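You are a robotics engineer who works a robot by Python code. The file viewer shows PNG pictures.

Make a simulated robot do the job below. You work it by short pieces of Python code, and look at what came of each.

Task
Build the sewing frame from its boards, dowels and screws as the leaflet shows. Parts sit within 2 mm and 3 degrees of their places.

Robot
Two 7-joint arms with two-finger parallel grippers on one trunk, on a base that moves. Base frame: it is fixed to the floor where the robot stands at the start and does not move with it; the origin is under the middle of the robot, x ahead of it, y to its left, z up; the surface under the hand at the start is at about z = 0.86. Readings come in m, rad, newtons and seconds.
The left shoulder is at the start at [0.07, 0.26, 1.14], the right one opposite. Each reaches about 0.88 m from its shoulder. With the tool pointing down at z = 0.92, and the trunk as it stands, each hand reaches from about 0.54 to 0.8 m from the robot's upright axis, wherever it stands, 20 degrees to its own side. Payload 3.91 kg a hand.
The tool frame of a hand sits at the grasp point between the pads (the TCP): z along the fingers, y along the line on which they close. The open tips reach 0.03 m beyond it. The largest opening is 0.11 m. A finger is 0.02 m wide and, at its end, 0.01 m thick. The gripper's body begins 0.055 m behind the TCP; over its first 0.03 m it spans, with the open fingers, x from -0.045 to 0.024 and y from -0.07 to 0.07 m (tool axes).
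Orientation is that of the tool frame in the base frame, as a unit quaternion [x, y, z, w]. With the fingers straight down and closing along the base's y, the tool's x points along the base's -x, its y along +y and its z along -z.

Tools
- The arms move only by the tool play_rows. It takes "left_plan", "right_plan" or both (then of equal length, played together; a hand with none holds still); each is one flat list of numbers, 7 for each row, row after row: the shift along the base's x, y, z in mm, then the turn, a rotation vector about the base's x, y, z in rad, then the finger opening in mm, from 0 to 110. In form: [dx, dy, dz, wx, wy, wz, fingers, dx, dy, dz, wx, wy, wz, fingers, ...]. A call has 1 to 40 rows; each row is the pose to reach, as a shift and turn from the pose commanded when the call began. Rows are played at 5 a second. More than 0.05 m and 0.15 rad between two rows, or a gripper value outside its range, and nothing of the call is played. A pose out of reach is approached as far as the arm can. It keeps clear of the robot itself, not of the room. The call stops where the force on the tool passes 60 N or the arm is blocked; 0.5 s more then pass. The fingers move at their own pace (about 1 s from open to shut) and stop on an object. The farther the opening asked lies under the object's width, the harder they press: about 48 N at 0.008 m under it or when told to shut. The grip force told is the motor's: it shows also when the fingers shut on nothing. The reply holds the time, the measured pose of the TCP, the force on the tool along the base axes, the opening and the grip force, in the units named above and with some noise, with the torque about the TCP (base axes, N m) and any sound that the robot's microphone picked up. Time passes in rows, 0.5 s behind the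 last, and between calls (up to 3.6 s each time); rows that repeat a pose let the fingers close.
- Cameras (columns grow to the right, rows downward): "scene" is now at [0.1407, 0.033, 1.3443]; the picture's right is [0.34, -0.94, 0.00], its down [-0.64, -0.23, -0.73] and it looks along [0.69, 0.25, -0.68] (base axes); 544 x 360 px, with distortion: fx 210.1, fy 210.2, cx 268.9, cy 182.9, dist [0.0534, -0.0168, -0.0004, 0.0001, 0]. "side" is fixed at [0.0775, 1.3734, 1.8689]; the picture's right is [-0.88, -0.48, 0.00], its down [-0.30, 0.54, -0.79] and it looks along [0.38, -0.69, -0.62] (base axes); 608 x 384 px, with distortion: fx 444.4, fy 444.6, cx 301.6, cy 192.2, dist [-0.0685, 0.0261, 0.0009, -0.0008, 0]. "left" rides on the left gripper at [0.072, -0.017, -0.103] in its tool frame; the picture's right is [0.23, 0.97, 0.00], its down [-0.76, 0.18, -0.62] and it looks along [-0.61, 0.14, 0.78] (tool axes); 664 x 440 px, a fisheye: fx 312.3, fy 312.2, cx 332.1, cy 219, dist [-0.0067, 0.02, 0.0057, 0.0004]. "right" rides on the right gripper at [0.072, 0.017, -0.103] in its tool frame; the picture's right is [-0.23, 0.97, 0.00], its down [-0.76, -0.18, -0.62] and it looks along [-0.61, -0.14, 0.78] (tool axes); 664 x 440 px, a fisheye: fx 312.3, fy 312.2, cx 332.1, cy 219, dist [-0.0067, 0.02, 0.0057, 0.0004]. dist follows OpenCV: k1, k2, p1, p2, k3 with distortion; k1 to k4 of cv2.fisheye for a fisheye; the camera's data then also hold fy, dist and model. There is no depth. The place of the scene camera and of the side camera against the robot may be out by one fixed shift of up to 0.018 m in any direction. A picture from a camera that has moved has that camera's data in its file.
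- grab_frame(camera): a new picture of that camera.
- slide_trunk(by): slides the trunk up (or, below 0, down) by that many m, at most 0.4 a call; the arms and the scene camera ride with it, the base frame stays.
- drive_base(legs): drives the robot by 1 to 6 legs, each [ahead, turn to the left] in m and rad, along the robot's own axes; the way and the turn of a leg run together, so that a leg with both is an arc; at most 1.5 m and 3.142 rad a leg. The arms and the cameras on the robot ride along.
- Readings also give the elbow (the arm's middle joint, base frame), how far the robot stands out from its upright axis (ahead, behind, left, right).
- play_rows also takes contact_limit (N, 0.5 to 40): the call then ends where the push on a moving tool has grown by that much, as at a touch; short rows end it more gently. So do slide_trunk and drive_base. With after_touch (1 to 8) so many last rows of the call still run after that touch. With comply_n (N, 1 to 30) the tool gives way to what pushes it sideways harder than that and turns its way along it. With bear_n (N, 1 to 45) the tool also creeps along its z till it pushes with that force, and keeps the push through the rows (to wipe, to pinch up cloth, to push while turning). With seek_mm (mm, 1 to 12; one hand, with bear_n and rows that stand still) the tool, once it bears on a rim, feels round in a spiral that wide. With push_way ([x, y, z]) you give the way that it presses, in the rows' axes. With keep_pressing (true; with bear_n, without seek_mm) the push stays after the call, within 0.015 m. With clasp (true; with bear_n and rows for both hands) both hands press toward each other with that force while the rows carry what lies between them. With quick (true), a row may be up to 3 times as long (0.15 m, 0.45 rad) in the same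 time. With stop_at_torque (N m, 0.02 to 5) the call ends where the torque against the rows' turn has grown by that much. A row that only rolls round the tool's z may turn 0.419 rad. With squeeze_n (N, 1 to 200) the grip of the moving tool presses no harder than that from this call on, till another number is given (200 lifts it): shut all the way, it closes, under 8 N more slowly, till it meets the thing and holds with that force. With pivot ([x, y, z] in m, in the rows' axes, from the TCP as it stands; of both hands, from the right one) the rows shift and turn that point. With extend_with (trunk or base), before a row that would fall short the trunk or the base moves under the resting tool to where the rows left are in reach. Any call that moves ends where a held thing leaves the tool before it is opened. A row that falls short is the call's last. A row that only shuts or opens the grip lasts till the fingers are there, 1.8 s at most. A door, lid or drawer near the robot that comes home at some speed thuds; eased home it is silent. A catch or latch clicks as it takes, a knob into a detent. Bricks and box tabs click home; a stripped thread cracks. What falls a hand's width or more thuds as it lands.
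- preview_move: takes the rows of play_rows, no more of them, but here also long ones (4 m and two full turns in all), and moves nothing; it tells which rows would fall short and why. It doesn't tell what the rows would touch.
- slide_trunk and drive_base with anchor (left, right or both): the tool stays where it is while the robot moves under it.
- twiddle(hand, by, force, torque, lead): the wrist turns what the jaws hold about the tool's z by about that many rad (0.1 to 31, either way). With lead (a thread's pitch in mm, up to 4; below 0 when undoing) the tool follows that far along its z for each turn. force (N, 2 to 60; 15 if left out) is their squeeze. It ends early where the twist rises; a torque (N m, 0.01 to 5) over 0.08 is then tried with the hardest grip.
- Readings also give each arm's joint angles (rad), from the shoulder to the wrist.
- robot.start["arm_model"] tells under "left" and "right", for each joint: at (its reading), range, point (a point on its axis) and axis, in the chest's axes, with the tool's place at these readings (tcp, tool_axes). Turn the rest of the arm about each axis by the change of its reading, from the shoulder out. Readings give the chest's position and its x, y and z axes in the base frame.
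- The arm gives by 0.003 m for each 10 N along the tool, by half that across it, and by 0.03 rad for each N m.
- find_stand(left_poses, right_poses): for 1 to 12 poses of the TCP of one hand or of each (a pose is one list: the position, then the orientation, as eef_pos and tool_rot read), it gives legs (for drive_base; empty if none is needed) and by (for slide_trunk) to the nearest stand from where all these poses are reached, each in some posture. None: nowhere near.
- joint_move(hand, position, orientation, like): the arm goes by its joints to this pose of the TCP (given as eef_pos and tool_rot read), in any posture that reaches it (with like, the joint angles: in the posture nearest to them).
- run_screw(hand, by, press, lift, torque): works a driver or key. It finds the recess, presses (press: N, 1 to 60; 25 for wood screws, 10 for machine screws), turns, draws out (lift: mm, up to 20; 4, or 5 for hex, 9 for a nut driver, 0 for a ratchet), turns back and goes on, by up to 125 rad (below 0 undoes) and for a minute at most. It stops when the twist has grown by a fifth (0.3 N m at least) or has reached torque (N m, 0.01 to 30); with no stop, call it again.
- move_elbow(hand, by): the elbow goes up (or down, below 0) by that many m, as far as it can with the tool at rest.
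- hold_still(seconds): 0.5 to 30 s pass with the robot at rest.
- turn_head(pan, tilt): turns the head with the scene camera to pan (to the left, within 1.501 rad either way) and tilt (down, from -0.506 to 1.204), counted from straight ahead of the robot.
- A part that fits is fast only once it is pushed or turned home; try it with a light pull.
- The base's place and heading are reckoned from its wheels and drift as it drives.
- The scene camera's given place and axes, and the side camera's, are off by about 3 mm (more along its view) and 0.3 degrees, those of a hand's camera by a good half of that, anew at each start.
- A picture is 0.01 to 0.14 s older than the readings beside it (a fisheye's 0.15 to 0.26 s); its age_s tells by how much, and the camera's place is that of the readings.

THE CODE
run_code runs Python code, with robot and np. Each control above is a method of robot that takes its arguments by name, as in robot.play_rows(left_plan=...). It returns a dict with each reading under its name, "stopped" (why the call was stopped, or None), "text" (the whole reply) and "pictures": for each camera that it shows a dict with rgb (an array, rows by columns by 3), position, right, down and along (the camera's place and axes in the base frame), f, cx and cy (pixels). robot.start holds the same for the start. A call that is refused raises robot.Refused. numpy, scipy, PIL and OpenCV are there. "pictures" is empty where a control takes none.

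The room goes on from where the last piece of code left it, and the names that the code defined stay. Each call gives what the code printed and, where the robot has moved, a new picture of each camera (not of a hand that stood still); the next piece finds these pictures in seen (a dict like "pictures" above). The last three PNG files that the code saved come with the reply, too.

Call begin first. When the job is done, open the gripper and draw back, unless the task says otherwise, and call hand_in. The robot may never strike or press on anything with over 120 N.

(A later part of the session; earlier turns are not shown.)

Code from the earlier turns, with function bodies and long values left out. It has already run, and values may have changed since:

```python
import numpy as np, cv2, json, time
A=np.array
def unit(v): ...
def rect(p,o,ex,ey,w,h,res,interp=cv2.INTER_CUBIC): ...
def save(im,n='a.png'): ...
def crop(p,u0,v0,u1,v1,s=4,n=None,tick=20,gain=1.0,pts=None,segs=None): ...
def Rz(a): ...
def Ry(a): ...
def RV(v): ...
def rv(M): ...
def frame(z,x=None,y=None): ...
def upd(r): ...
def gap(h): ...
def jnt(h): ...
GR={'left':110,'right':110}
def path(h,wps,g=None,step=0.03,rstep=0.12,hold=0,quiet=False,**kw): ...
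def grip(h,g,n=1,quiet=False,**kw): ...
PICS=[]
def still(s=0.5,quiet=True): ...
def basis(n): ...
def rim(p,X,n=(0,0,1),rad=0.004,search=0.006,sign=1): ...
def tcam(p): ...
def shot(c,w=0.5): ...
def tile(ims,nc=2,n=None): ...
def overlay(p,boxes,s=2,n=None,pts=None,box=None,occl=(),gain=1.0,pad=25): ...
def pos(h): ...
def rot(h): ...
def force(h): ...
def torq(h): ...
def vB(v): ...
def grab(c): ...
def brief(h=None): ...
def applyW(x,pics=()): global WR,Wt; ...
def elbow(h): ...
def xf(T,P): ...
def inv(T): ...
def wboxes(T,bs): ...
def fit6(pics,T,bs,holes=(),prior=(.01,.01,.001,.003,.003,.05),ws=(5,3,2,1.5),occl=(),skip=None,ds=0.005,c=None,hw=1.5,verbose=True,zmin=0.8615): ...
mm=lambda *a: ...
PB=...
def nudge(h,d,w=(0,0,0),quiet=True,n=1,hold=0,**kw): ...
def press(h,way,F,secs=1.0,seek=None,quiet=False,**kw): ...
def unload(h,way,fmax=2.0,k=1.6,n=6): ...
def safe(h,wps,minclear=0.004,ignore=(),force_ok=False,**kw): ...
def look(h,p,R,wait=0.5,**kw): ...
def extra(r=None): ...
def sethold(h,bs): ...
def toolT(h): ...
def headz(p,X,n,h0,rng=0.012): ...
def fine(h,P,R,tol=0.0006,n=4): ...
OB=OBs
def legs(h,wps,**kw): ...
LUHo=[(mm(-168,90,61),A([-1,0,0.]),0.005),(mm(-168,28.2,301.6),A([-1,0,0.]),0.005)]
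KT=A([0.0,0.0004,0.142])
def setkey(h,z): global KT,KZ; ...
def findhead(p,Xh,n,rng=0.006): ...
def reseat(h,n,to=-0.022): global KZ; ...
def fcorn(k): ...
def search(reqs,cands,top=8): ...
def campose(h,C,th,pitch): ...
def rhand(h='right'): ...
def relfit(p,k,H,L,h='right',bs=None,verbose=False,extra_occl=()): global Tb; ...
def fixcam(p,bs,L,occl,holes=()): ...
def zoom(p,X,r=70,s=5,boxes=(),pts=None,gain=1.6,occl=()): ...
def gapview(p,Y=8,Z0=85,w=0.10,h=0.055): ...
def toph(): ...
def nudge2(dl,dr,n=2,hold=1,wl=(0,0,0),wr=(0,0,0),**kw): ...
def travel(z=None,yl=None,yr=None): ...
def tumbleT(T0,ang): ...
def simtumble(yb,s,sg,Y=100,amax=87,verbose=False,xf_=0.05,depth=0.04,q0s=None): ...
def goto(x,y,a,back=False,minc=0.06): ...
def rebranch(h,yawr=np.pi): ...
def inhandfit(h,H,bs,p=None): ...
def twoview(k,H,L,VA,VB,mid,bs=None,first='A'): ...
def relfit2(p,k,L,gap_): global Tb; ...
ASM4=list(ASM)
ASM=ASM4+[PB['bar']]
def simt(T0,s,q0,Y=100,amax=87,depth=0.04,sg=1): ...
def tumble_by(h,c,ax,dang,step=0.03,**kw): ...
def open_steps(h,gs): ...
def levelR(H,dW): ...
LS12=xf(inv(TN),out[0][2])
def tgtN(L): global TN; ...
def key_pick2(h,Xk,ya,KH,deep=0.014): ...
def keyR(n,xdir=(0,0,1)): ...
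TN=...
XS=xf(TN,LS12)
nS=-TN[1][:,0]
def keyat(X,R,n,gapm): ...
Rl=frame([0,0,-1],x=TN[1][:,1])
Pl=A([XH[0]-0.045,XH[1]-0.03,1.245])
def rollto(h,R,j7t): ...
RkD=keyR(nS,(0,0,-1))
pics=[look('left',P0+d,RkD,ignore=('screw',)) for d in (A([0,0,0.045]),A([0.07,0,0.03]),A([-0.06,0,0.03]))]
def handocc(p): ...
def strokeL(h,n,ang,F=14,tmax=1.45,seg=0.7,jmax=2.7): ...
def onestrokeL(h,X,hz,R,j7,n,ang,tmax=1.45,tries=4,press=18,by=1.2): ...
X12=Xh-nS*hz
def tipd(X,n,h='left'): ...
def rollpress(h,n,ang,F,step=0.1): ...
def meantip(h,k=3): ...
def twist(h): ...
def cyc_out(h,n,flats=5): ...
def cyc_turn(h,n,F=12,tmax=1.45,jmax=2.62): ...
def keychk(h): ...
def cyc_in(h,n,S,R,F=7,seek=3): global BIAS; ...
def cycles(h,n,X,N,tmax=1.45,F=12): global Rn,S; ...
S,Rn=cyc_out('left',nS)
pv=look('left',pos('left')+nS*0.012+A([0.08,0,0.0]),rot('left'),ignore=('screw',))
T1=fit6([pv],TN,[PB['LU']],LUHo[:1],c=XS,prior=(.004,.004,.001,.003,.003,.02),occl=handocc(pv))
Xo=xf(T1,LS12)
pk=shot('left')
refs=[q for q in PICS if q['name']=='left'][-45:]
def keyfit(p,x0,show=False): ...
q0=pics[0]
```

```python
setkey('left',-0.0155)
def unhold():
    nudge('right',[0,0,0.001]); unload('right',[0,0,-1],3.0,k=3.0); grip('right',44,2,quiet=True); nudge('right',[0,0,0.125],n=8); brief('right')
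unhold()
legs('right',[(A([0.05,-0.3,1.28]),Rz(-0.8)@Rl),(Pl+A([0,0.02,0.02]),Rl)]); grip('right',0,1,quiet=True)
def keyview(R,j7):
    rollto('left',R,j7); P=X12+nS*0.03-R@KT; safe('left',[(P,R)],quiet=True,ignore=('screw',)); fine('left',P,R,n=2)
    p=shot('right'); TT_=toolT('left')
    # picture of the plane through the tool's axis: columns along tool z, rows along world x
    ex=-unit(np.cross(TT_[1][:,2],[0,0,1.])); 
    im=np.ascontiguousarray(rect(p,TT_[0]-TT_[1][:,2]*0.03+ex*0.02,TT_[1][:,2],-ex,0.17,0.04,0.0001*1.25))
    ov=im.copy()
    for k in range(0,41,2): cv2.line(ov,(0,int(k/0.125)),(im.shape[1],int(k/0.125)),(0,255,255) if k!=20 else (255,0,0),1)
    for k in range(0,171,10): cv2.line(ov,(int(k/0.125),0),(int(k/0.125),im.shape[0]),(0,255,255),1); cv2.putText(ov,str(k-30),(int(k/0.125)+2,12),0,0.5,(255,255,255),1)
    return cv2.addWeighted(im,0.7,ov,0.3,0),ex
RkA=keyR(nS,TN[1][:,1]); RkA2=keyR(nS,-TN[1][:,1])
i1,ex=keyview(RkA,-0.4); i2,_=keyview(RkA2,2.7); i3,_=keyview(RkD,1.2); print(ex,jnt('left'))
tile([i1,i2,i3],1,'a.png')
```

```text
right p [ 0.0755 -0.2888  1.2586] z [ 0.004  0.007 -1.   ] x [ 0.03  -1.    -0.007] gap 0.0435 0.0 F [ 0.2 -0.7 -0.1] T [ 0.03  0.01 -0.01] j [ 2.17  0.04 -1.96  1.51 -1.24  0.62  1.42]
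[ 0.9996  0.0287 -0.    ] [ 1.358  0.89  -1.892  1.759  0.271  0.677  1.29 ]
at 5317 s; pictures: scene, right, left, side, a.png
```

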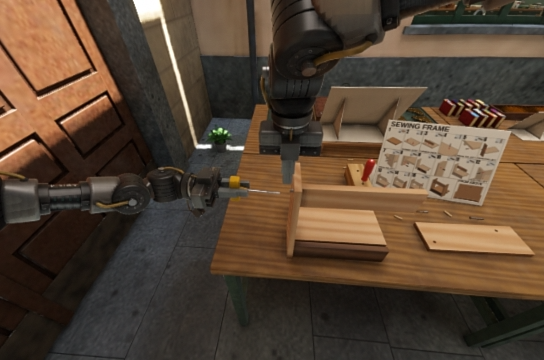

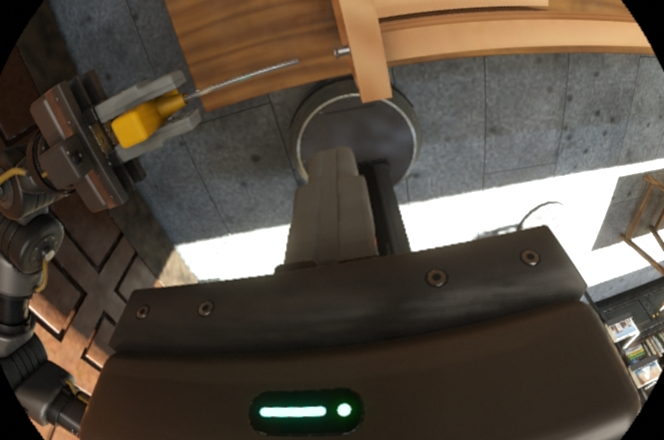

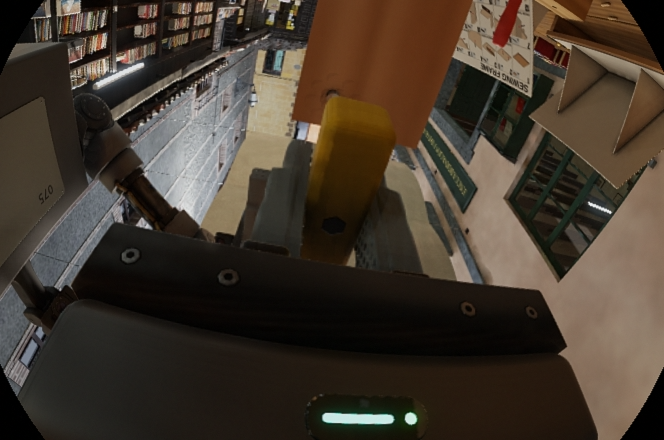

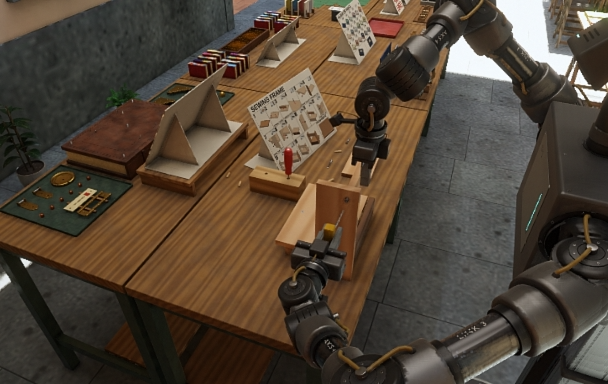

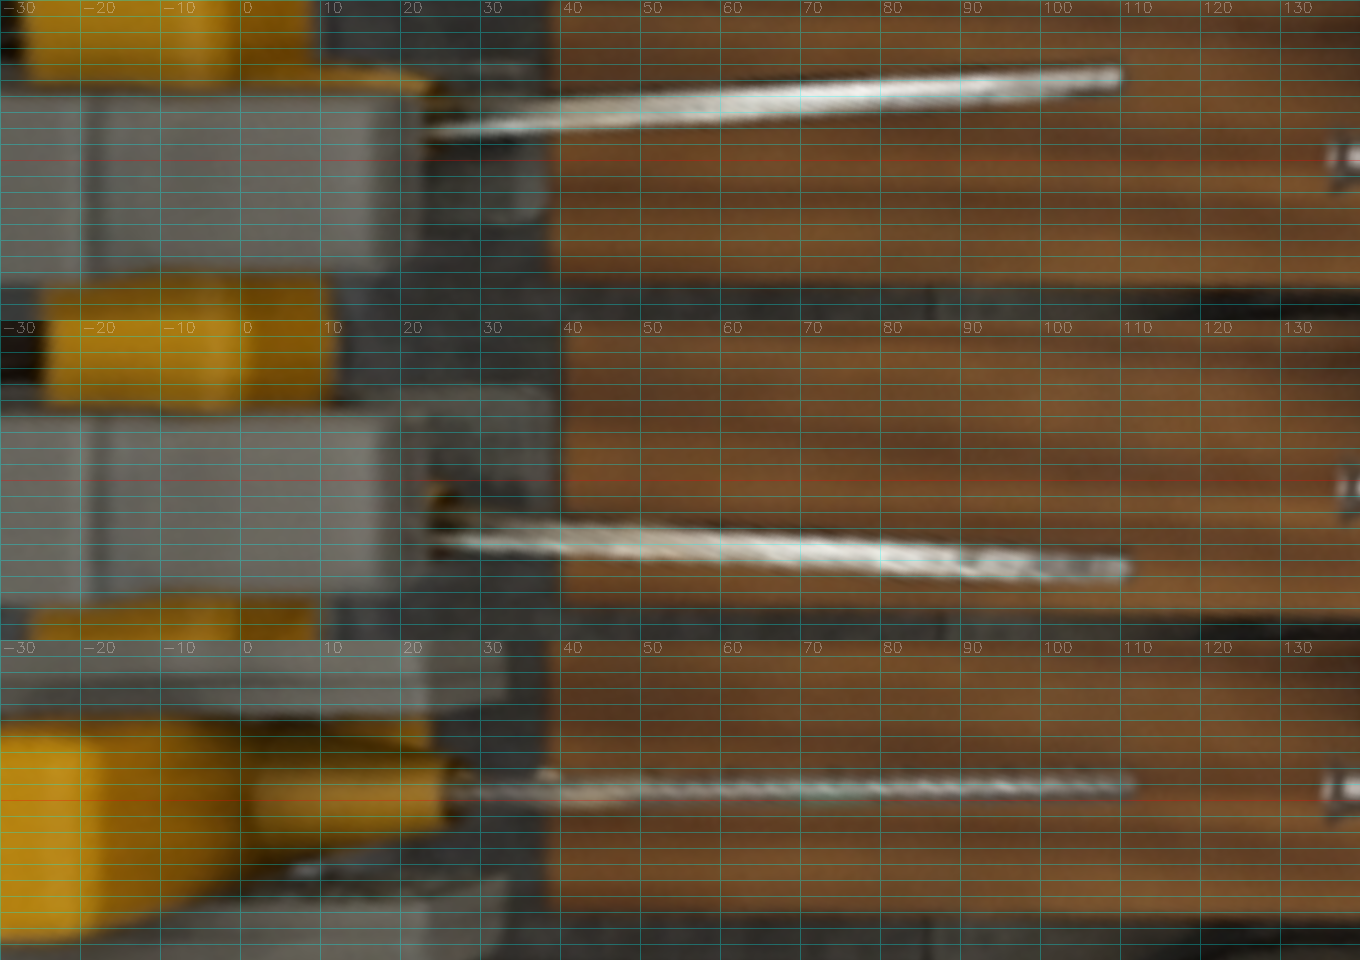

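```python
KR=Ry(0.06); KT=A([0.0107,0.0003,0.1115]); KOFF=A([0,0,0.])
def kax(h): return rot(h)@KR[:,2]
def kR(n,x): return frame(-A(n,float),x=x)@KR.T
def keysig(h,p=None):
    p=p or grab(h); m=rim(tcam(p),A([0,0.0002,KZ]),(0,0,-1),rad=0.0039,search=0.005)[0]
    im=p['rgb'].astype(float); u=356 if h=='left' else 308
    col=im[80:135,u-3:u+4].mean(1); y=(np.minimum(col[:,0],col[:,1]*1.35)-col[:,2]*1.6)/(col.sum(1)/3+8)
    ref=np.median(y[-22:-8]); k=np.where(y<ref*0.62)[0]; v=80+(k[k<40].max() if (k<40).any() else 0)
    return A([m[0],m[1],v])
SIG=keysig('left'); print(SIG,[keysig('left',q) for q in pics[:2]])
def hold_LU():
    global T1
    GR['right']=44; Rh=frame([0,0,-1],x=TN[1][:,0]); Ph=xf(TN,mm(-135,28.8,275))
    legs('right',[(A([0.05,-0.3,1.28]),Rz(-0.8)@Rl),(Ph+A([0,0,0.12]),Rh)])
    pr=shot('right'); T1=fit6([pr],TN,ASM,[],c=xf(TN,mm(-150,28.8,320)),prior=(.004,.004,.001,.003,.003,.02))
    Rh=frame([0,0,-1],x=T1[1][:,0]); Ph=xf(T1,mm(-135,28.8,275))
    fine('right',Ph+A([0,0,0.10]),Rh)
    r=safe('right',[(Ph+A([0,0,0.012]),Rh)],ignore=('LU','bar','screw'),contact_limit=3,step=0.01,quiet=True); assert not r['stopped']
    fine('right',Ph+A([0,0,0.012]),Rh)
    r=nudge('right',[0,0,-0.018],n=18,contact_limit=3); still(0.5); print(np.round(xf(inv(T1),pos('right'))*1000,1))
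    nudge('right',[0,0,-0.003],n=3); grip('right',24,1,quiet=True); grip('right',0,3,squeeze_n=200,quiet=True); still(0.5)
    f=force('right'); fl=f*A([1,1,0])
    if np.linalg.norm(fl)>2: nudge('right',fl*0.00015,n=2); still(0.5)
    press('right',[0,0,-1],25,secs=2.4,keep_pressing=True); return pr
pr=hold_LU(); save(overlay(pr,wboxes(T1,ASM),2,box=(100,0,560,300)),'a.png')
```

```text
[333.3134 225.0246  99.    ] [array([332.1329, 229.3417, 104.    ]), array([332.0381, 229.2456, 107.    ])]
fit n [277] med 0.11 in 0.95 d [-1.5  0.6  0.6] [ 0.02 -0.22  0.28]
[-135.9   28.6  275.8]
press moved [-0.1  0.1  0. ] F [ 1.7 -2.7 23.2] T [ 0.12  0.15 -0.01] None
  >> right_still pressing with: 25
at 5340 s; pictures: scene, right, left, side, a.png
```

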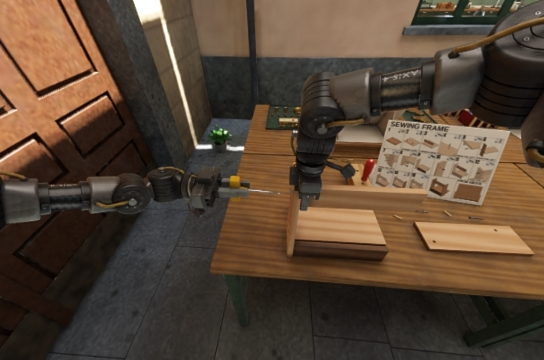

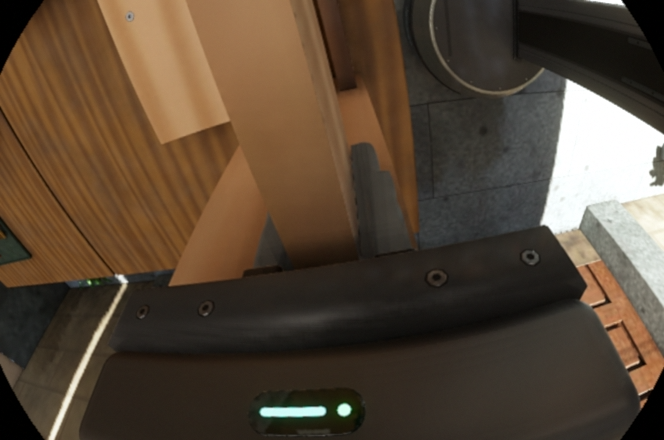

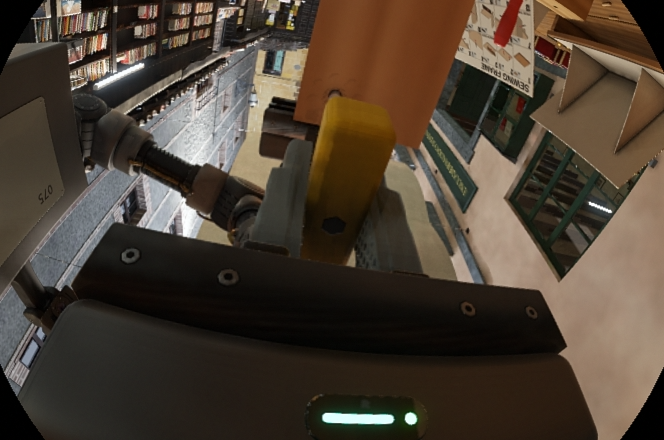

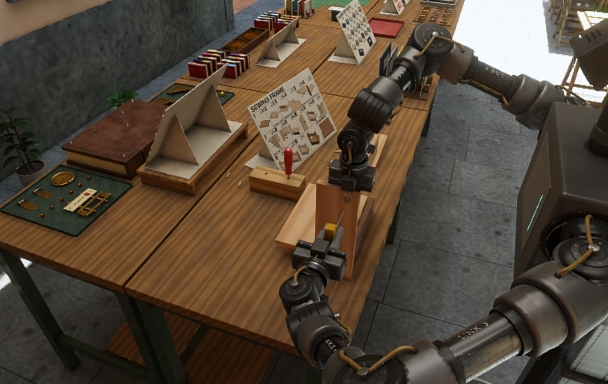

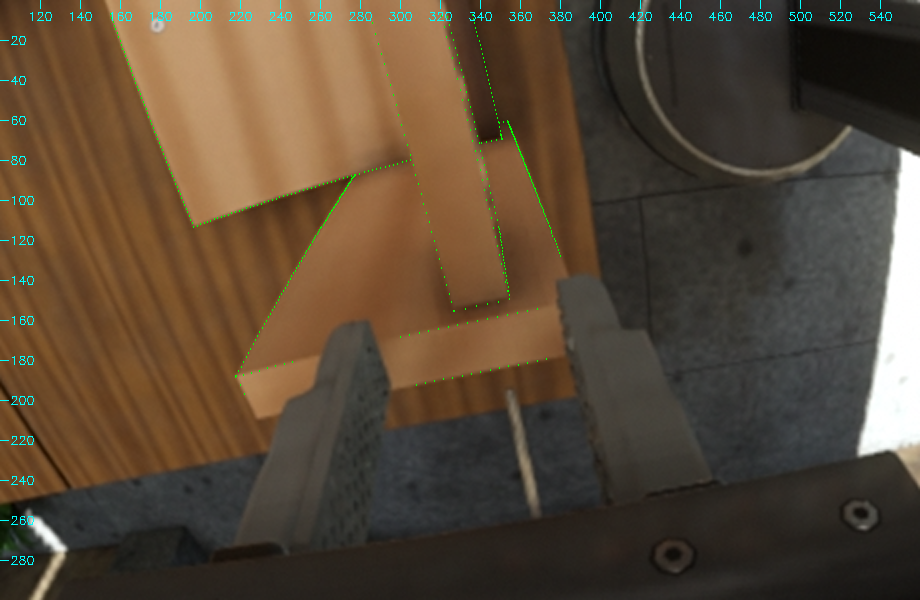

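```python
def rollk(h,n,ang,F=None,step=0.09,d0=(0,0,0),**kw):
    """roll about the key's own axis, through its tip"""
    ax=kax(h); k=max(1,int(np.ceil(abs(ang)/step))); t=rot(h)@KT; rows=[]
    for i in range(1,k+1):
        w=ax*ang*i/k; d=t-RV(w)@t+A(d0,float)*i/k
        rows+=list(WR.T@d*1000)+list(WR.T@w)+[GR[h]]
    rows+=rows[-7:]*2
    if F: kw=dict(bear_n=F,push_way=vB(-n))
    return upd(robot.play_rows(**{h+'_plan':[float(x) for x in rows]},**kw))
def twist(h):
    still(0.5); return -(torq(h)-np.cross(rot(h)@KT,force(h)))@kax(h)
def place_tip(h,X,R,tol=0.0004):
    P=X-R@KT; nudge(h,P-pos(h),rv(R@rot(h).T),n=max(2,int(np.linalg.norm(P-pos(h))/0.008)),hold=1)
    for i in range(3):
        e=X-meantip(h,3)
        if np.linalg.norm(e)<tol: break
        nudge(h,e*0.85,hold=1)
def sigok(h):
    global SIG
    s=keysig(h); ok=np.abs(s[:2]-SIG[:2]).max()<0.9
    if not ok: print('  KEY SHIFTED',np.round(s,1),np.round(SIG,1))
    return ok
def seehead(h,Xh,R,n):
    P=Xh+n*0.014-R@KT; safe(h,[(P-R[:,0]*0.045,R)],quiet=True,ignore=('screw',)); p=shot(h)
    X2,sc=findhead(p,Xh,n); print('  head',np.round((X2-Xh)*1000,1),'score %.2f'%sc); assert sc>0.6
    safe(h,[(X2+n*0.008-R@KT,R)],quiet=True,ignore=('screw',),step=0.015); return X2,p
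def enter(h,n,Xh,R,aligned=False,F=5):
    """Xh: middle of the head's face"""
    e1,e2=basis(n); offs=[np.zeros(3)]+[0.0012*(np.cos(a)*e1+np.sin(a)*e2) for a in np.arange(0,6.2,np.pi/2)]+[0.0019*(np.cos(a)*e1+np.sin(a)*e2) for a in np.arange(np.pi/4,6.2,np.pi/2)]
    for o in offs:
        if not sigok(h): return False
        place_tip(h,Xh+o+n*0.004,R)
        nudge(h,-n*0.0105,n=11,contact_limit=2.5); d0=(meantip(h,1)-Xh)@n
        if d0<-0.0058: print('  missed the head',d0); nudge(h,n*0.012,n=3); return False
        press(h,-n,F,secs=0.6,quiet=True); out=[]; tot=0
        for i in range(1 if aligned and d0<-0.0025 else 4):
            rollk(h,n,0.28,F); tot+=0.28; t=twist(h); d,l=tipd(Xh,n,h); out.append((round(float(t),2),round(float(d)*1000,1)))
            if t>0.2:
                press(h,-n,10,secs=0.8,quiet=True); d,l=tipd(Xh,n,h); print('  in',np.round(o*1000,1),'touch %.1f'%(d0*1000),out,'depth %.1f'%(d*1000),np.round(l*1000,1)); return True
        print('  no',np.round(o*1000,1),'touch %.1f'%(d0*1000),out)
        unload(h,-n,1.5); nudge(h,n*0.006,n=2); rollk(h,n,-tot,step=0.14)
    return False
def turnk(h,n,amax=9,F=12,tmax=1.45,jmax=2.35,careful=False):
    sg=1 if h=='right' else -1; tot=0; out=[]; tw=twist(h)
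    while sg*jnt(h)[6]<jmax-0.06 and tot<amax-0.01:
        st=min((0.25 if careful else 0.7) if tw<1.05 else 0.12 if tw<1.2 else 0.05,jmax-sg*jnt(h)[6],amax-tot)
        f=force(h); fl=f-n*(f@n)
        r=rollk(h,n,st,F,0.07,d0=np.clip(fl*0.0003,-0.0008,0.0008) if np.linalg.norm(fl)>0.9 else (0,0,0)); tot+=st; tw=twist(h); out.append((round(float(tot),2),round(float(tw),2),round(float(np.linalg.norm(force(h)-n*(force(h)@n))),1)))
        if r['stopped']: print(r['stopped']); break
        if tw>tmax or tw<0.1 or gap(h)>0.0235: break
    print('  turn',out,'j7 %.2f elbow %.2f'%(jnt(h)[6],elbow(h)[2])); return tot,tw
def leave(h,n,flats=4):
    for i in range(5):
        t=twist(h)
        if t<0.08: break
        rollk(h,n,-max(0.02,t*0.035))
    unload(h,-n,2.5); f=force(h); fl=f-n*(f@n)
    if np.linalg.norm(fl)>0.9: nudge(h,np.clip(fl*0.0003,-0.001,0.001))
    S=meantip(h); R0=rot(h); nudge(h,kax(h)*-0.005,n=5); nudge(h,n*0.009,n=3)
    if not flats: return S,None
    R1=kR(n,R0[:,0]); a=flats*np.pi/3; k=int(np.ceil(a/0.35)); Rs_=[RV(n*a*i/k)@R1 for i in range(1,k+1)]
    path(h,[(S+n*0.014-R@KT,R) for R in Rs_],rstep=0.12,quiet=True); return S,Rs_[-1]
Rk0=kR(nS,RV(nS*0.6)@A([0,0,-1.]))
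safe('left',[(X12+nS*0.025-Rk0@KT,Rk0)],quiet=True,ignore=('screw',))
hz=0.0074
Xh,p=seehead('left',X12+nS*hz,Rk0,nS)
ok=enter('left',nS,Xh,Rk0); print(ok)
if ok: tot,tw=turnk('left',nS); print(tipd(Xh,nS),sigok('left'))
```

```text
head [ 0.2  0.  -0.8] score 2.35
  in [0. 0. 0.] touch -3.1 [(0.69, -2.5)] depth -2.6 [0.8 0.  0.2]
True
  turn [(0.7, 0.64, 2.1), (1.4, 0.82, 1.2), (2.1, 0.76, 1.1), (2.8, 0.78, 1.3), (3.5, 0.76, 0.4), (4.06, 0.81, 1.3)] j7 -2.33 elbow 1.33
(np.float64(-0.004677552804957166), array([-0.0001, -0.    ,  0.    ])) True
at 5377 s; pictures: scene, left, side
```

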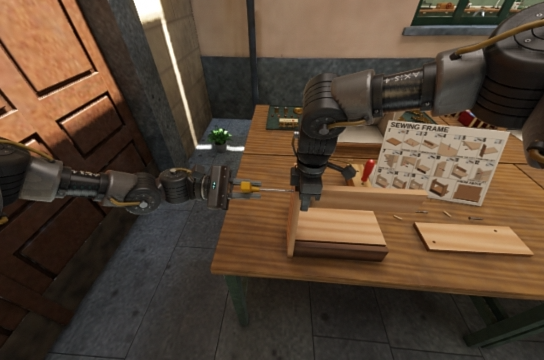

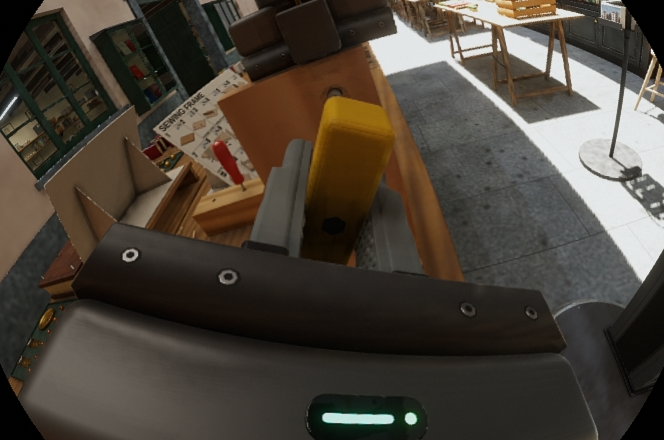

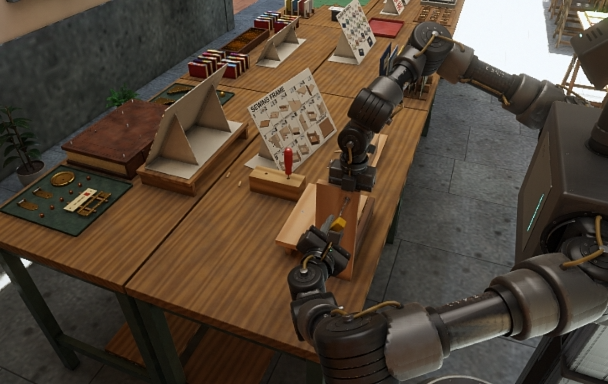

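```python
hz-=(tot+0.2)*0.000477; Xh=Xh-nS*(tot+0.2)*0.000477
def cyc2(h,n,amax=9,careful=False,tmax=1.45):
    global hz,Xh,S,Rn,tw
    S,Rn=leave(h,n)
    if not sigok(h): return False
    Xh,p=seehead(h,Xh,Rn,n)
    if not enter(h,n,Xh,Rn,aligned=True): return False
    tot,tw=turnk(h,n,amax,careful=careful,tmax=tmax); hz-=(tot+0.2)*0.000477; Xh=Xh-n*(tot+0.2)*0.000477
    print('  head %.1f tip %.1f'%(hz*1000,tipd(Xh,n,h)[0]*1000)); return 0.1<tw<tmax
for i in range(2):
    if not cyc2('left',nS,careful=(i==1)): break
brief()
```

```text
head [0.2 0.  1.4] score 2.31
  in [0. 0. 0.] touch 1.2 [(0.83, -2.4)] depth -2.6 [-0.4 -0.  -0.8]
  turn [(0.7, 0.82, 1.6), (1.4, 0.76, 0.8), (2.1, 0.81, 1.7), (2.8, 0.9, 1.6), (3.5, 0.81, 0.9), (3.87, 0.8, 0.9)] j7 -2.33 elbow 1.30
  head 3.4 tip -1.9
  head [-0.6 -0.  -0.8] score 2.30
  in [0. 0. 0.] touch -2.5 [(0.91, -1.9)] depth -2.0 [-1.4 -0.  -0.6]
  turn [(0.25, 0.88, 0.9), (0.5, 0.88, 1.1), (0.75, 0.81, 0.4), (1.0, 0.82, 2.0), (1.25, 0.85, 0.6), (1.5, 0.88, 0.8), (1.75, 0.84, 0.4), (2.0, 0.93, 1.0), (2.25, 0.81, 0.2), (2.5, 0.85, 0.7), (2.75, 0.81, 1.1), (3.0, 0.87, 0.7), (3.25, 0.86, 0.6), (3.5, 0.88, 0.5), (3.75, 0.22, 0.4), (3.91, 0.94, 0.5)] j7 -2.35 elbow 1.27
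  head 1.5 tip -3.7
left p [ 0.0691 -0.1442  1.1593] z [ 0.064 -0.996 -0.056] x [-0.422 -0.078  0.903] gap 0.0209 43.1 F [-0.8 12.4 -0.3] T [-0.14  0.93 -0.09] j [ 1.31  0.84 -1.78  1.79  0.14  0.55 -2.35]
right p [ 0.0741 -0.287   1.1352] z [ 0.005  0.015 -1.   ] x [ 0.027 -1.    -0.015] gap 0.0179 47.8 F [ 0.8 -9.  24.5] T [0.76 0.15 0.14] j [ 1.94  0.05 -2.02  1.58 -1.12  0.37  1.5 ]
at 5493 s; pictures: scene, left, side
```

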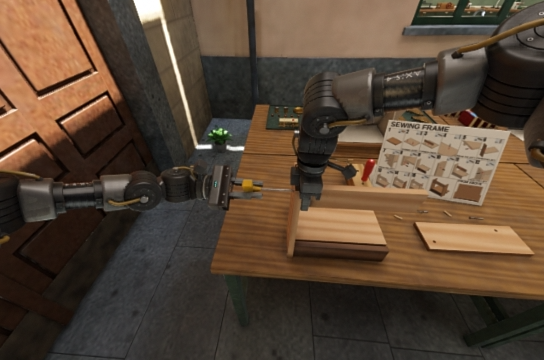

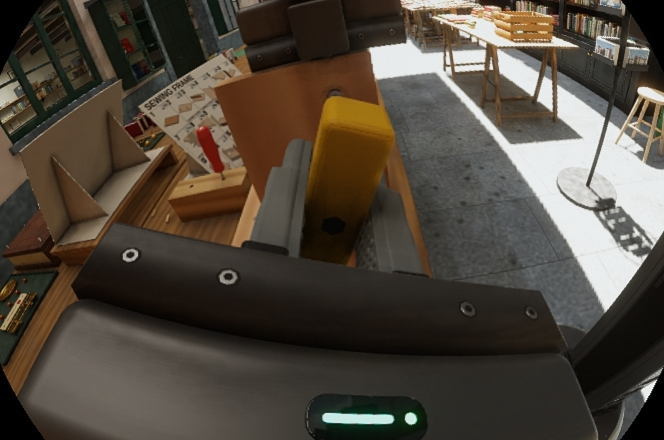

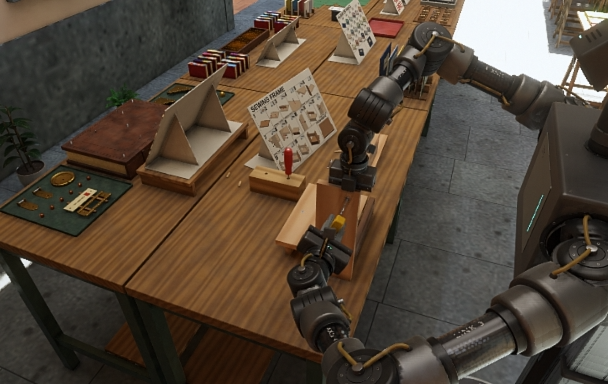

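```python
print(cyc2('left',nS,careful=True,tmax=1.62)); brief(); extra()
```

```text
head [-1. -0. -0.] score 2.38
  in [0. 0. 0.] touch -2.2 [(0.89, -2.6)] depth -2.7 [0.6 0.  0.5]
  turn [(0.25, 0.9, 1.1), (0.5, 0.88, 0.9), (0.75, 0.85, 1.6), (1.0, 0.94, 1.8), (1.25, 0.95, 1.4), (1.5, 0.91, 0.6), (1.75, 1.02, 0.4), (2.0, 0.85, 1.2), (2.25, 0.93, 0.4), (2.5, 0.93, 1.1), (2.75, 0.99, 0.8), (3.0, 0.94, 0.8), (3.25, 0.96, 1.2), (3.5, 1.03, 0.3), (3.75, 1.01, 1.0), (3.91, 1.0, 0.7)] j7 -2.35 elbow 1.26
  head -0.5 tip -3.3
True
left p [ 0.0698 -0.1456  1.1593] z [ 0.069 -0.996 -0.059] x [-0.379 -0.08   0.922] gap 0.021 43.9 F [-0.9 12.2 -0.4] T [-0.08  1.   -0.01] j [ 1.22  0.85 -1.63  1.8   0.02  0.53 -2.35]
right p [ 0.074  -0.286   1.1357] z [ 0.005  0.015 -1.   ] x [ 0.03  -0.999 -0.015] gap 0.0179 47.5 F [ 0.5 -8.5 25.1] T [ 0.1   0.14 -0.12] j [ 1.94  0.05 -2.02  1.58 -1.12  0.37  1.5 ]
  >> right_still pressing with: 25
at 5558 s; pictures: scene, side
```

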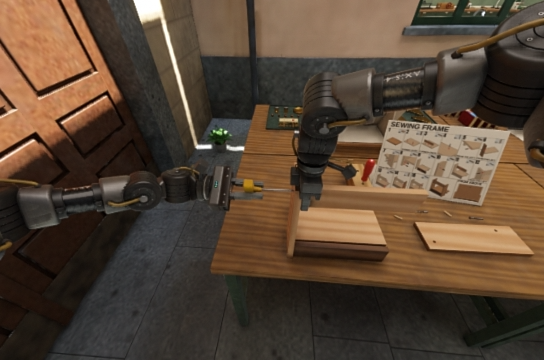

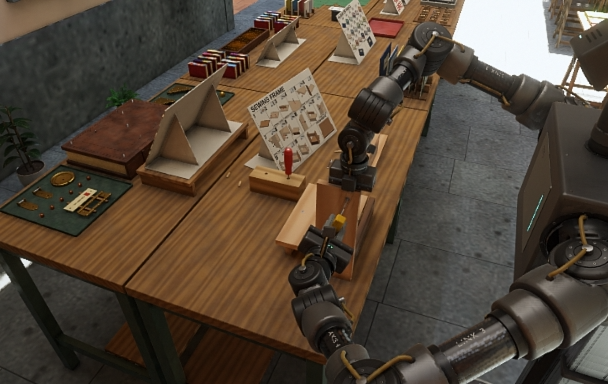

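```python
print(cyc2('left',nS,careful=True,tmax=1.62)); brief(); extra()
```

```text
head [0.2 0.  0.2] score 2.18
  in [0. 0. 0.] touch -2.2 [(0.94, -1.7)] depth -1.8 [ 1.8  0.1 -1. ]
  turn [(0.25, 0.96, 0.4), (0.5, 0.88, 1.0), (0.75, 0.94, 1.0), (1.0, 0.96, 0.9), (1.25, 0.96, 0.4), (1.5, 0.93, 0.1), (1.75, 1.05, 0.6), (2.0, 0.95, 0.9), (2.25, 0.98, 0.3), (2.5, 1.09, 0.4), (2.62, 1.14, 1.3), (2.74, 1.0, 1.0), (2.99, 1.05, 0.2), (3.24, 1.02, 0.3), (3.49, 1.04, 1.2), (3.74, 1.16, 0.1), (3.86, 1.1, 0.7), (3.93, 1.04, 1.0)] j7 -2.35 elbow 1.24
  head -2.5 tip -2.9
True
left p [ 0.0698 -0.1473  1.1599] z [ 0.058 -0.997 -0.058] x [-0.35  -0.074  0.934] gap 0.021 45.0 F [-0.7 11.7  0.9] T [-0.18  1.04 -0.09] j [ 1.16  0.84 -1.52  1.79 -0.08  0.54 -2.35]
right p [ 0.0732 -0.2865  1.1346] z [ 0.007  0.015 -1.   ] x [ 0.03  -0.999 -0.015] gap 0.0179 47.7 F [ 0.5 -7.2 24.7] T [0.33 0.17 0.13] j [ 1.94  0.05 -2.02  1.58 -1.12  0.36  1.5 ]
  >> right_still pressing with: 25
at 5623 s; pictures: scene, side
```

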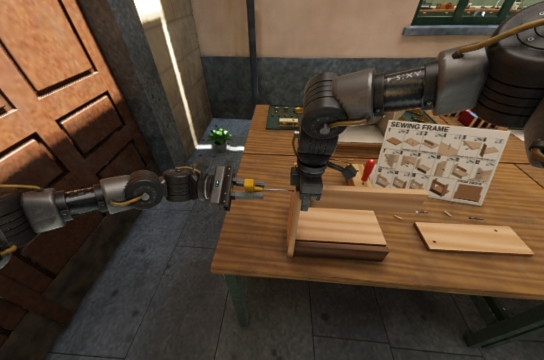

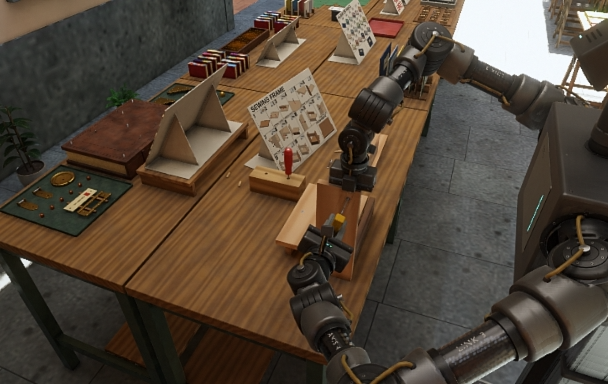

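```python
S,Rn=leave('left',nS); print(sigok('left'))
P0=pos('left')
pv=look('left',P0+nS*0.004+A([0.09,0,0.0]),Rn,ignore=('screw',))
T1=fit6([pv],TN,[PB['LU']],LUHo[:1],c=XS,prior=(.004,.004,.001,.003,.003,.02),occl=handocc(pv)); Xo=xf(T1,LS12)
print('headz',headz(pv,Xo,nS,0.001,0.005))
pv2=look('left',P0+nS*0.004+A([-0.07,0,0.03]),Rn,ignore=('screw',))
T2=fit6([pv2],TN,[PB['LU']],LUHo[:1],c=XS,prior=(.004,.004,.001,.003,.003,.02),occl=handocc(pv2)); Xo2=xf(T2,LS12)
print('headz',headz(pv2,Xo2,nS,0.001,0.005))
ps=grab('scene')
tile([zoom(pv,Xo,r=16,s=16,pts=[Xo,Xo+nS*0.005]),zoom(pv2,Xo2,r=16,s=16,pts=[Xo2,Xo2+nS*0.005]),crop(ps,280,180,330,230,10,gain=1.5)],3,'a.png')
```

```text
True
fit n [47] med 0.09 in 1.00 d [-3.3  0.2  0.2] [ 0.   -0.02  0.1 ]
headz (np.float64(0.005899999999999983), np.float32(-0.18196106))
fit n [145] med 0.08 in 0.97 d [-2.2 -0.6  0.3] [ 0.03 -0.03  0.33]
headz (np.float64(-6.938893903907228e-18), np.float32(60.20068))
at 5644 s; pictures: scene, left, side, a.png
```

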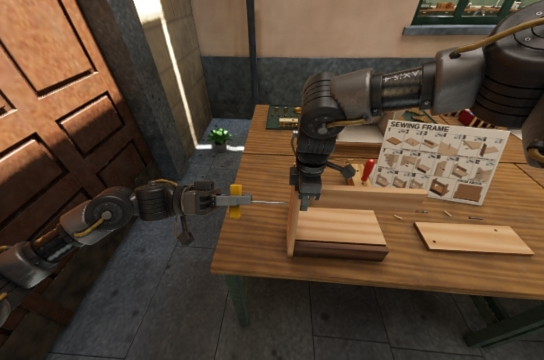

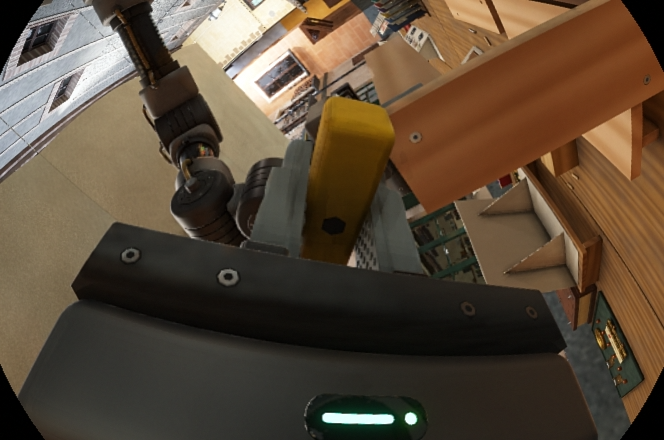

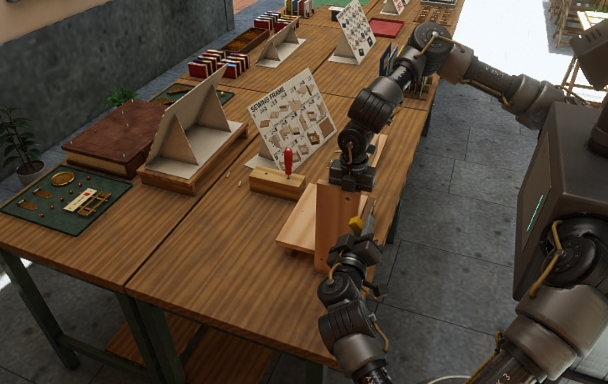

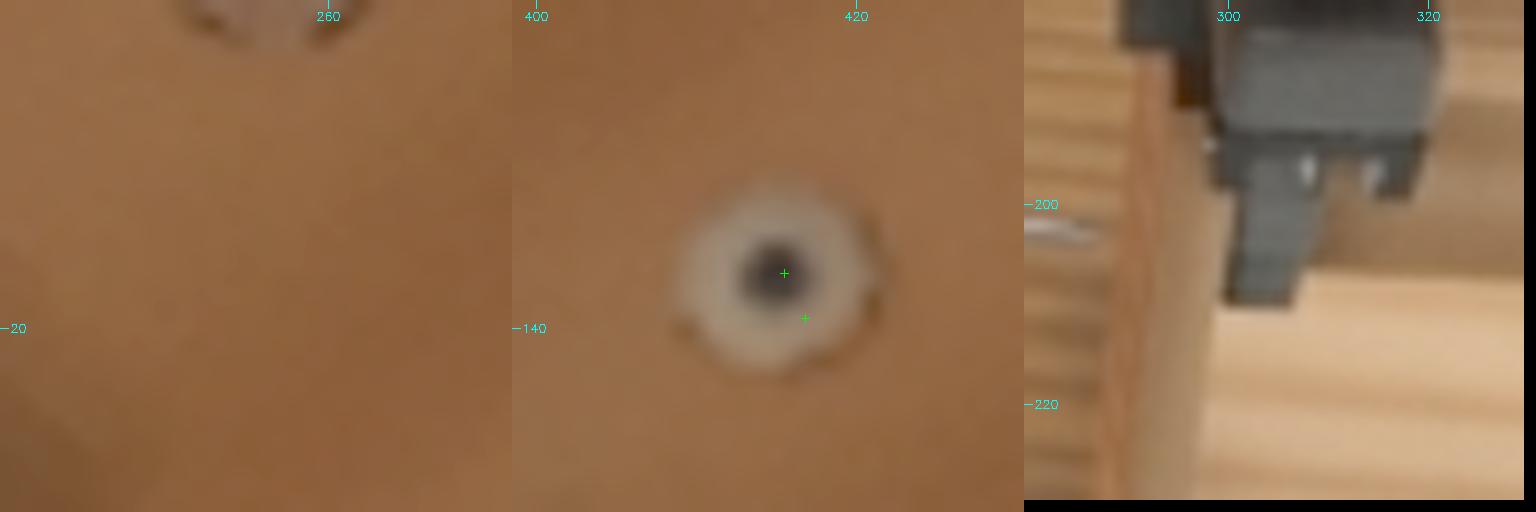

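```python
Xh=Xh-nS*((Xh-X12)@nS)+nS*((S-X12)@nS+0.002); hz=0.0
safe('left',[(P0,Rn)],quiet=True,ignore=('screw',))
Xh,p=seehead('left',Xh,Rn,nS)
ok=enter('left',nS,Xh,Rn,aligned=True)
def turnfine(h,n,tmax=1.62,F=12,jmax=2.35,amax=9):
    sg=1 if h=='right' else -1; tot=0; out=[]; tw=twist(h)
    while sg*jnt(h)[6]<jmax-0.04 and tot<amax:
        st=0.15 if tw<1.18 else 0.06
        f=force(h); fl=f-n*(f@n)
        r=rollk(h,n,st,F,0.05,d0=np.clip(fl*0.0003,-0.0008,0.0008) if np.linalg.norm(fl)>1.2 else (0,0,0)); tot+=st; tw=(twist(h)+twist(h))/2; out.append((round(float(tot),2),round(float(tw),2)))
        if r['stopped'] or 'crack' in r['text']: print(r['stopped']); extra(); break
        if tw>tmax or tw<0.1 or gap(h)>0.0235: break
    print('  turn',out,'j7 %.2f gap %.4f'%(jnt(h)[6],gap(h))); return tot,tw
if ok: tot,tw=turnfine('left',nS); brief()
```

```text
head [ 0.2  0.  -0.4] score 2.19
Traceback (most recent call last):
  File "code397", line 3, in <module>
    Xh,p=seehead('left',Xh,Rn,nS)
         ~~~~~~~^^^^^^^^^^^^^^^^^
  File "code392", line 26, in seehead
    safe(h,[(X2+n*0.008-R@KT,R)],quiet=True,ignore=('screw',),step=0.015); return X2,p
    ~~~~^^^^^^^^^^^^^^^^^^^^^^^^^^^^^^^^^^^^^^^^^^^^^^^^^^^^^^^^^^^^^^^^^
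Exception: guard {'clear': 0.002, 'part': 'held', 'what': 'LU', 'err': 0.0, 'elbow': 1.143, 'q': array([ 0.73,  0.72, -0.78,  1.76, -0.6 ,  0.56,  1.65]), 'tight': []}
at 5647 s; pictures: scene, left, side
```

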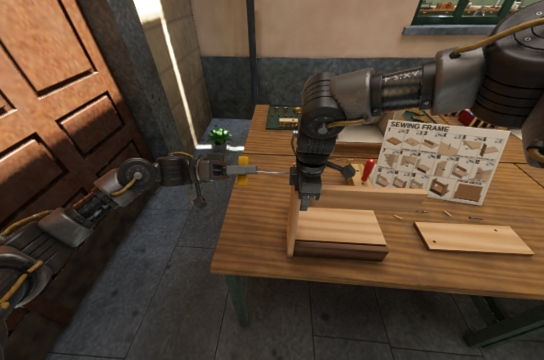

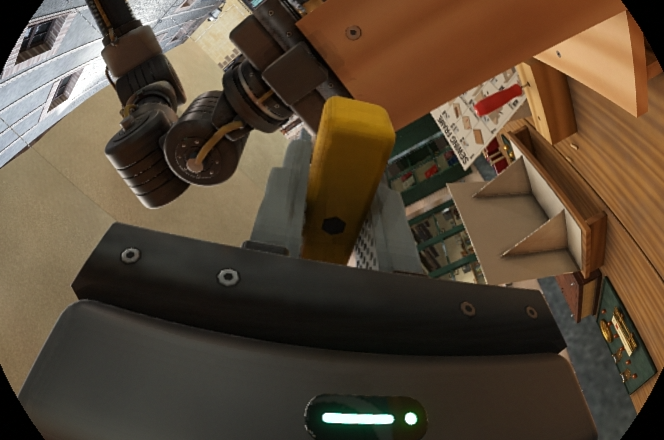

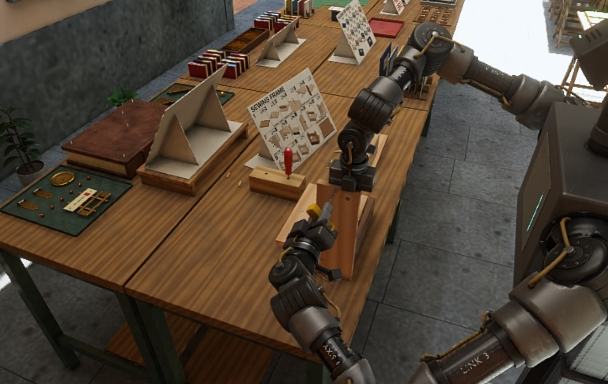

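```python
def holdkey(h): sethold(h,[(KT-KR[:,2]*0.118,KR,A([0.038,0.011,0.012])),(KT-KR[:,2]*0.053,KR,A([0.003,0.003,0.053]))])
holdkey('left')
def seehead(h,Xh,R,n):
    P=Xh+n*0.014-R@KT; safe(h,[(P-R[:,0]*0.045,R)],quiet=True,ignore=('screw',)); p=shot(h)
    X2,sc=findhead(p,Xh,n); print('  head',np.round((X2-Xh)*1000,1),'score %.2f'%sc); assert sc>0.6
    safe(h,[(X2+n*0.009-R@KT,R)],quiet=True,ignore=('screw',),step=0.015,minclear=0.001); return X2,p
def turnfine(h,n,tmax=1.62,F=12,jmax=2.35,amax=9):
    sg=1 if h=='right' else -1; tot=0; out=[]; tw=twist(h)
    while sg*jnt(h)[6]<jmax-0.04 and tot<amax:
        st=0.15 if tw<1.18 else 0.06
        f=force(h); fl=f-n*(f@n)
        r=rollk(h,n,st,F,0.05,d0=np.clip(fl*0.0003,-0.0008,0.0008) if np.linalg.norm(fl)>1.2 else (0,0,0)); tot+=st; tw=(twist(h)+twist(h))/2; out.append((round(float(tot),2),round(float(tw),2)))
        if r['stopped'] or 'crack' in r['text']: print(r['stopped']); extra(); break
        if tw>tmax or tw<0.1 or gap(h)>0.0235: break
    print('  turn',out,'j7 %.2f gap %.4f'%(jnt(h)[6],gap(h))); return tot,tw
Xh,p=seehead('left',Xh,Rn,nS)
ok=enter('left',nS,Xh,Rn,aligned=True)
if ok: tot,tw=turnfine('left',nS); brief()
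```

```text
head [0.4 0.  0. ] score 2.10
  in [0. 0. 0.] touch -2.0 [(1.09, -2.2)] depth -2.3 [-0.8 -0.  -0.7]
  turn [(0.15, 1.08), (0.3, 1.46), (0.36, 1.68)] j7 1.09 gap 0.0214
left p [ 0.0701 -0.1478  1.1659] z [ 0.03  -0.998  0.057] x [-0.125 -0.061 -0.99 ] gap 0.0214 45.2 F [-1.1 11.3 -0. ] T [-0.08  1.64 -0.05] j [ 0.79  0.73 -0.9   1.73 -0.51  0.6   1.09]
right p [ 0.0735 -0.2862  1.134 ] z [ 0.007  0.015 -1.   ] x [ 0.033 -0.999 -0.015] gap 0.0179 48.2 F [-1.5 -7.7 24.4] T [0.29 0.14 0.1 ] j [ 1.94  0.05 -2.02  1.58 -1.12  0.36  1.5 ]
at 5669 s; pictures: scene, left, side
```

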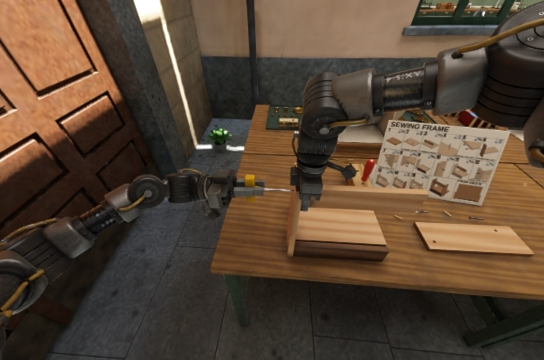

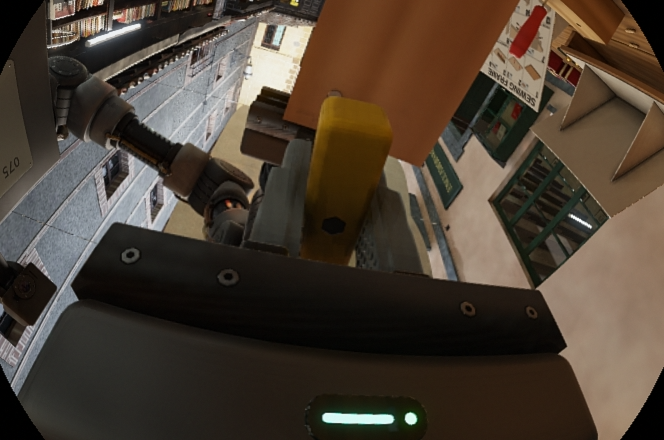

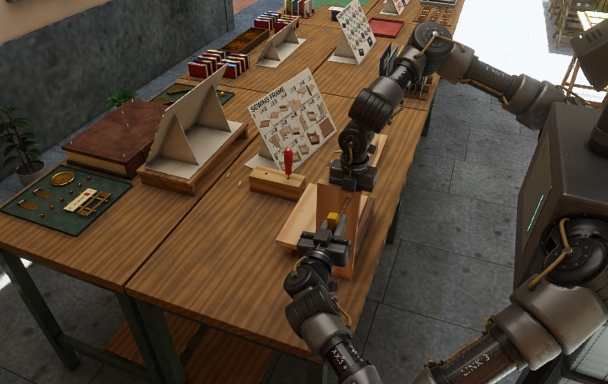

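```python
r=rollk('left',nS,0.03,12,0.05); print(twist('left'),twist('left')); extra()
S,_=leave('left',nS,flats=0); print(sigok('left'))
nudge('left',nS*0.04,n=3)
unhold(); OB.pop('screw',None)
pr=shot('right'); T1=fit6([pr],TN,ASM4,[],c=xf(TN,mm(-150,28.8,200)),prior=(.004,.004,.001,.003,.003,.02),occl=wboxes(TN,[PB['bar']]))
save(overlay(pr,wboxes(T1,ASM),3,box=(180,0,440,220)),'a.png')
```

```text
1.7743638444001928 1.826518705571781
  >> right_still pressing with: 25
True
right p [ 0.074  -0.285   1.2583] z [ 0.004  0.001 -1.   ] x [ 0.03  -1.    -0.001] gap 0.0437 0.2 F [-0.2  0.8 -0.1] T [0.   0.01 0.  ] j [ 2.18  0.03 -1.98  1.52 -1.22  0.62  1.43]
fit n [241] med 0.10 in 0.90 d [-2.5  0.1 -0.3] [-0.03 -0.14  0.2 ]
at 5689 s; pictures: scene, right, left, side, a.png
```

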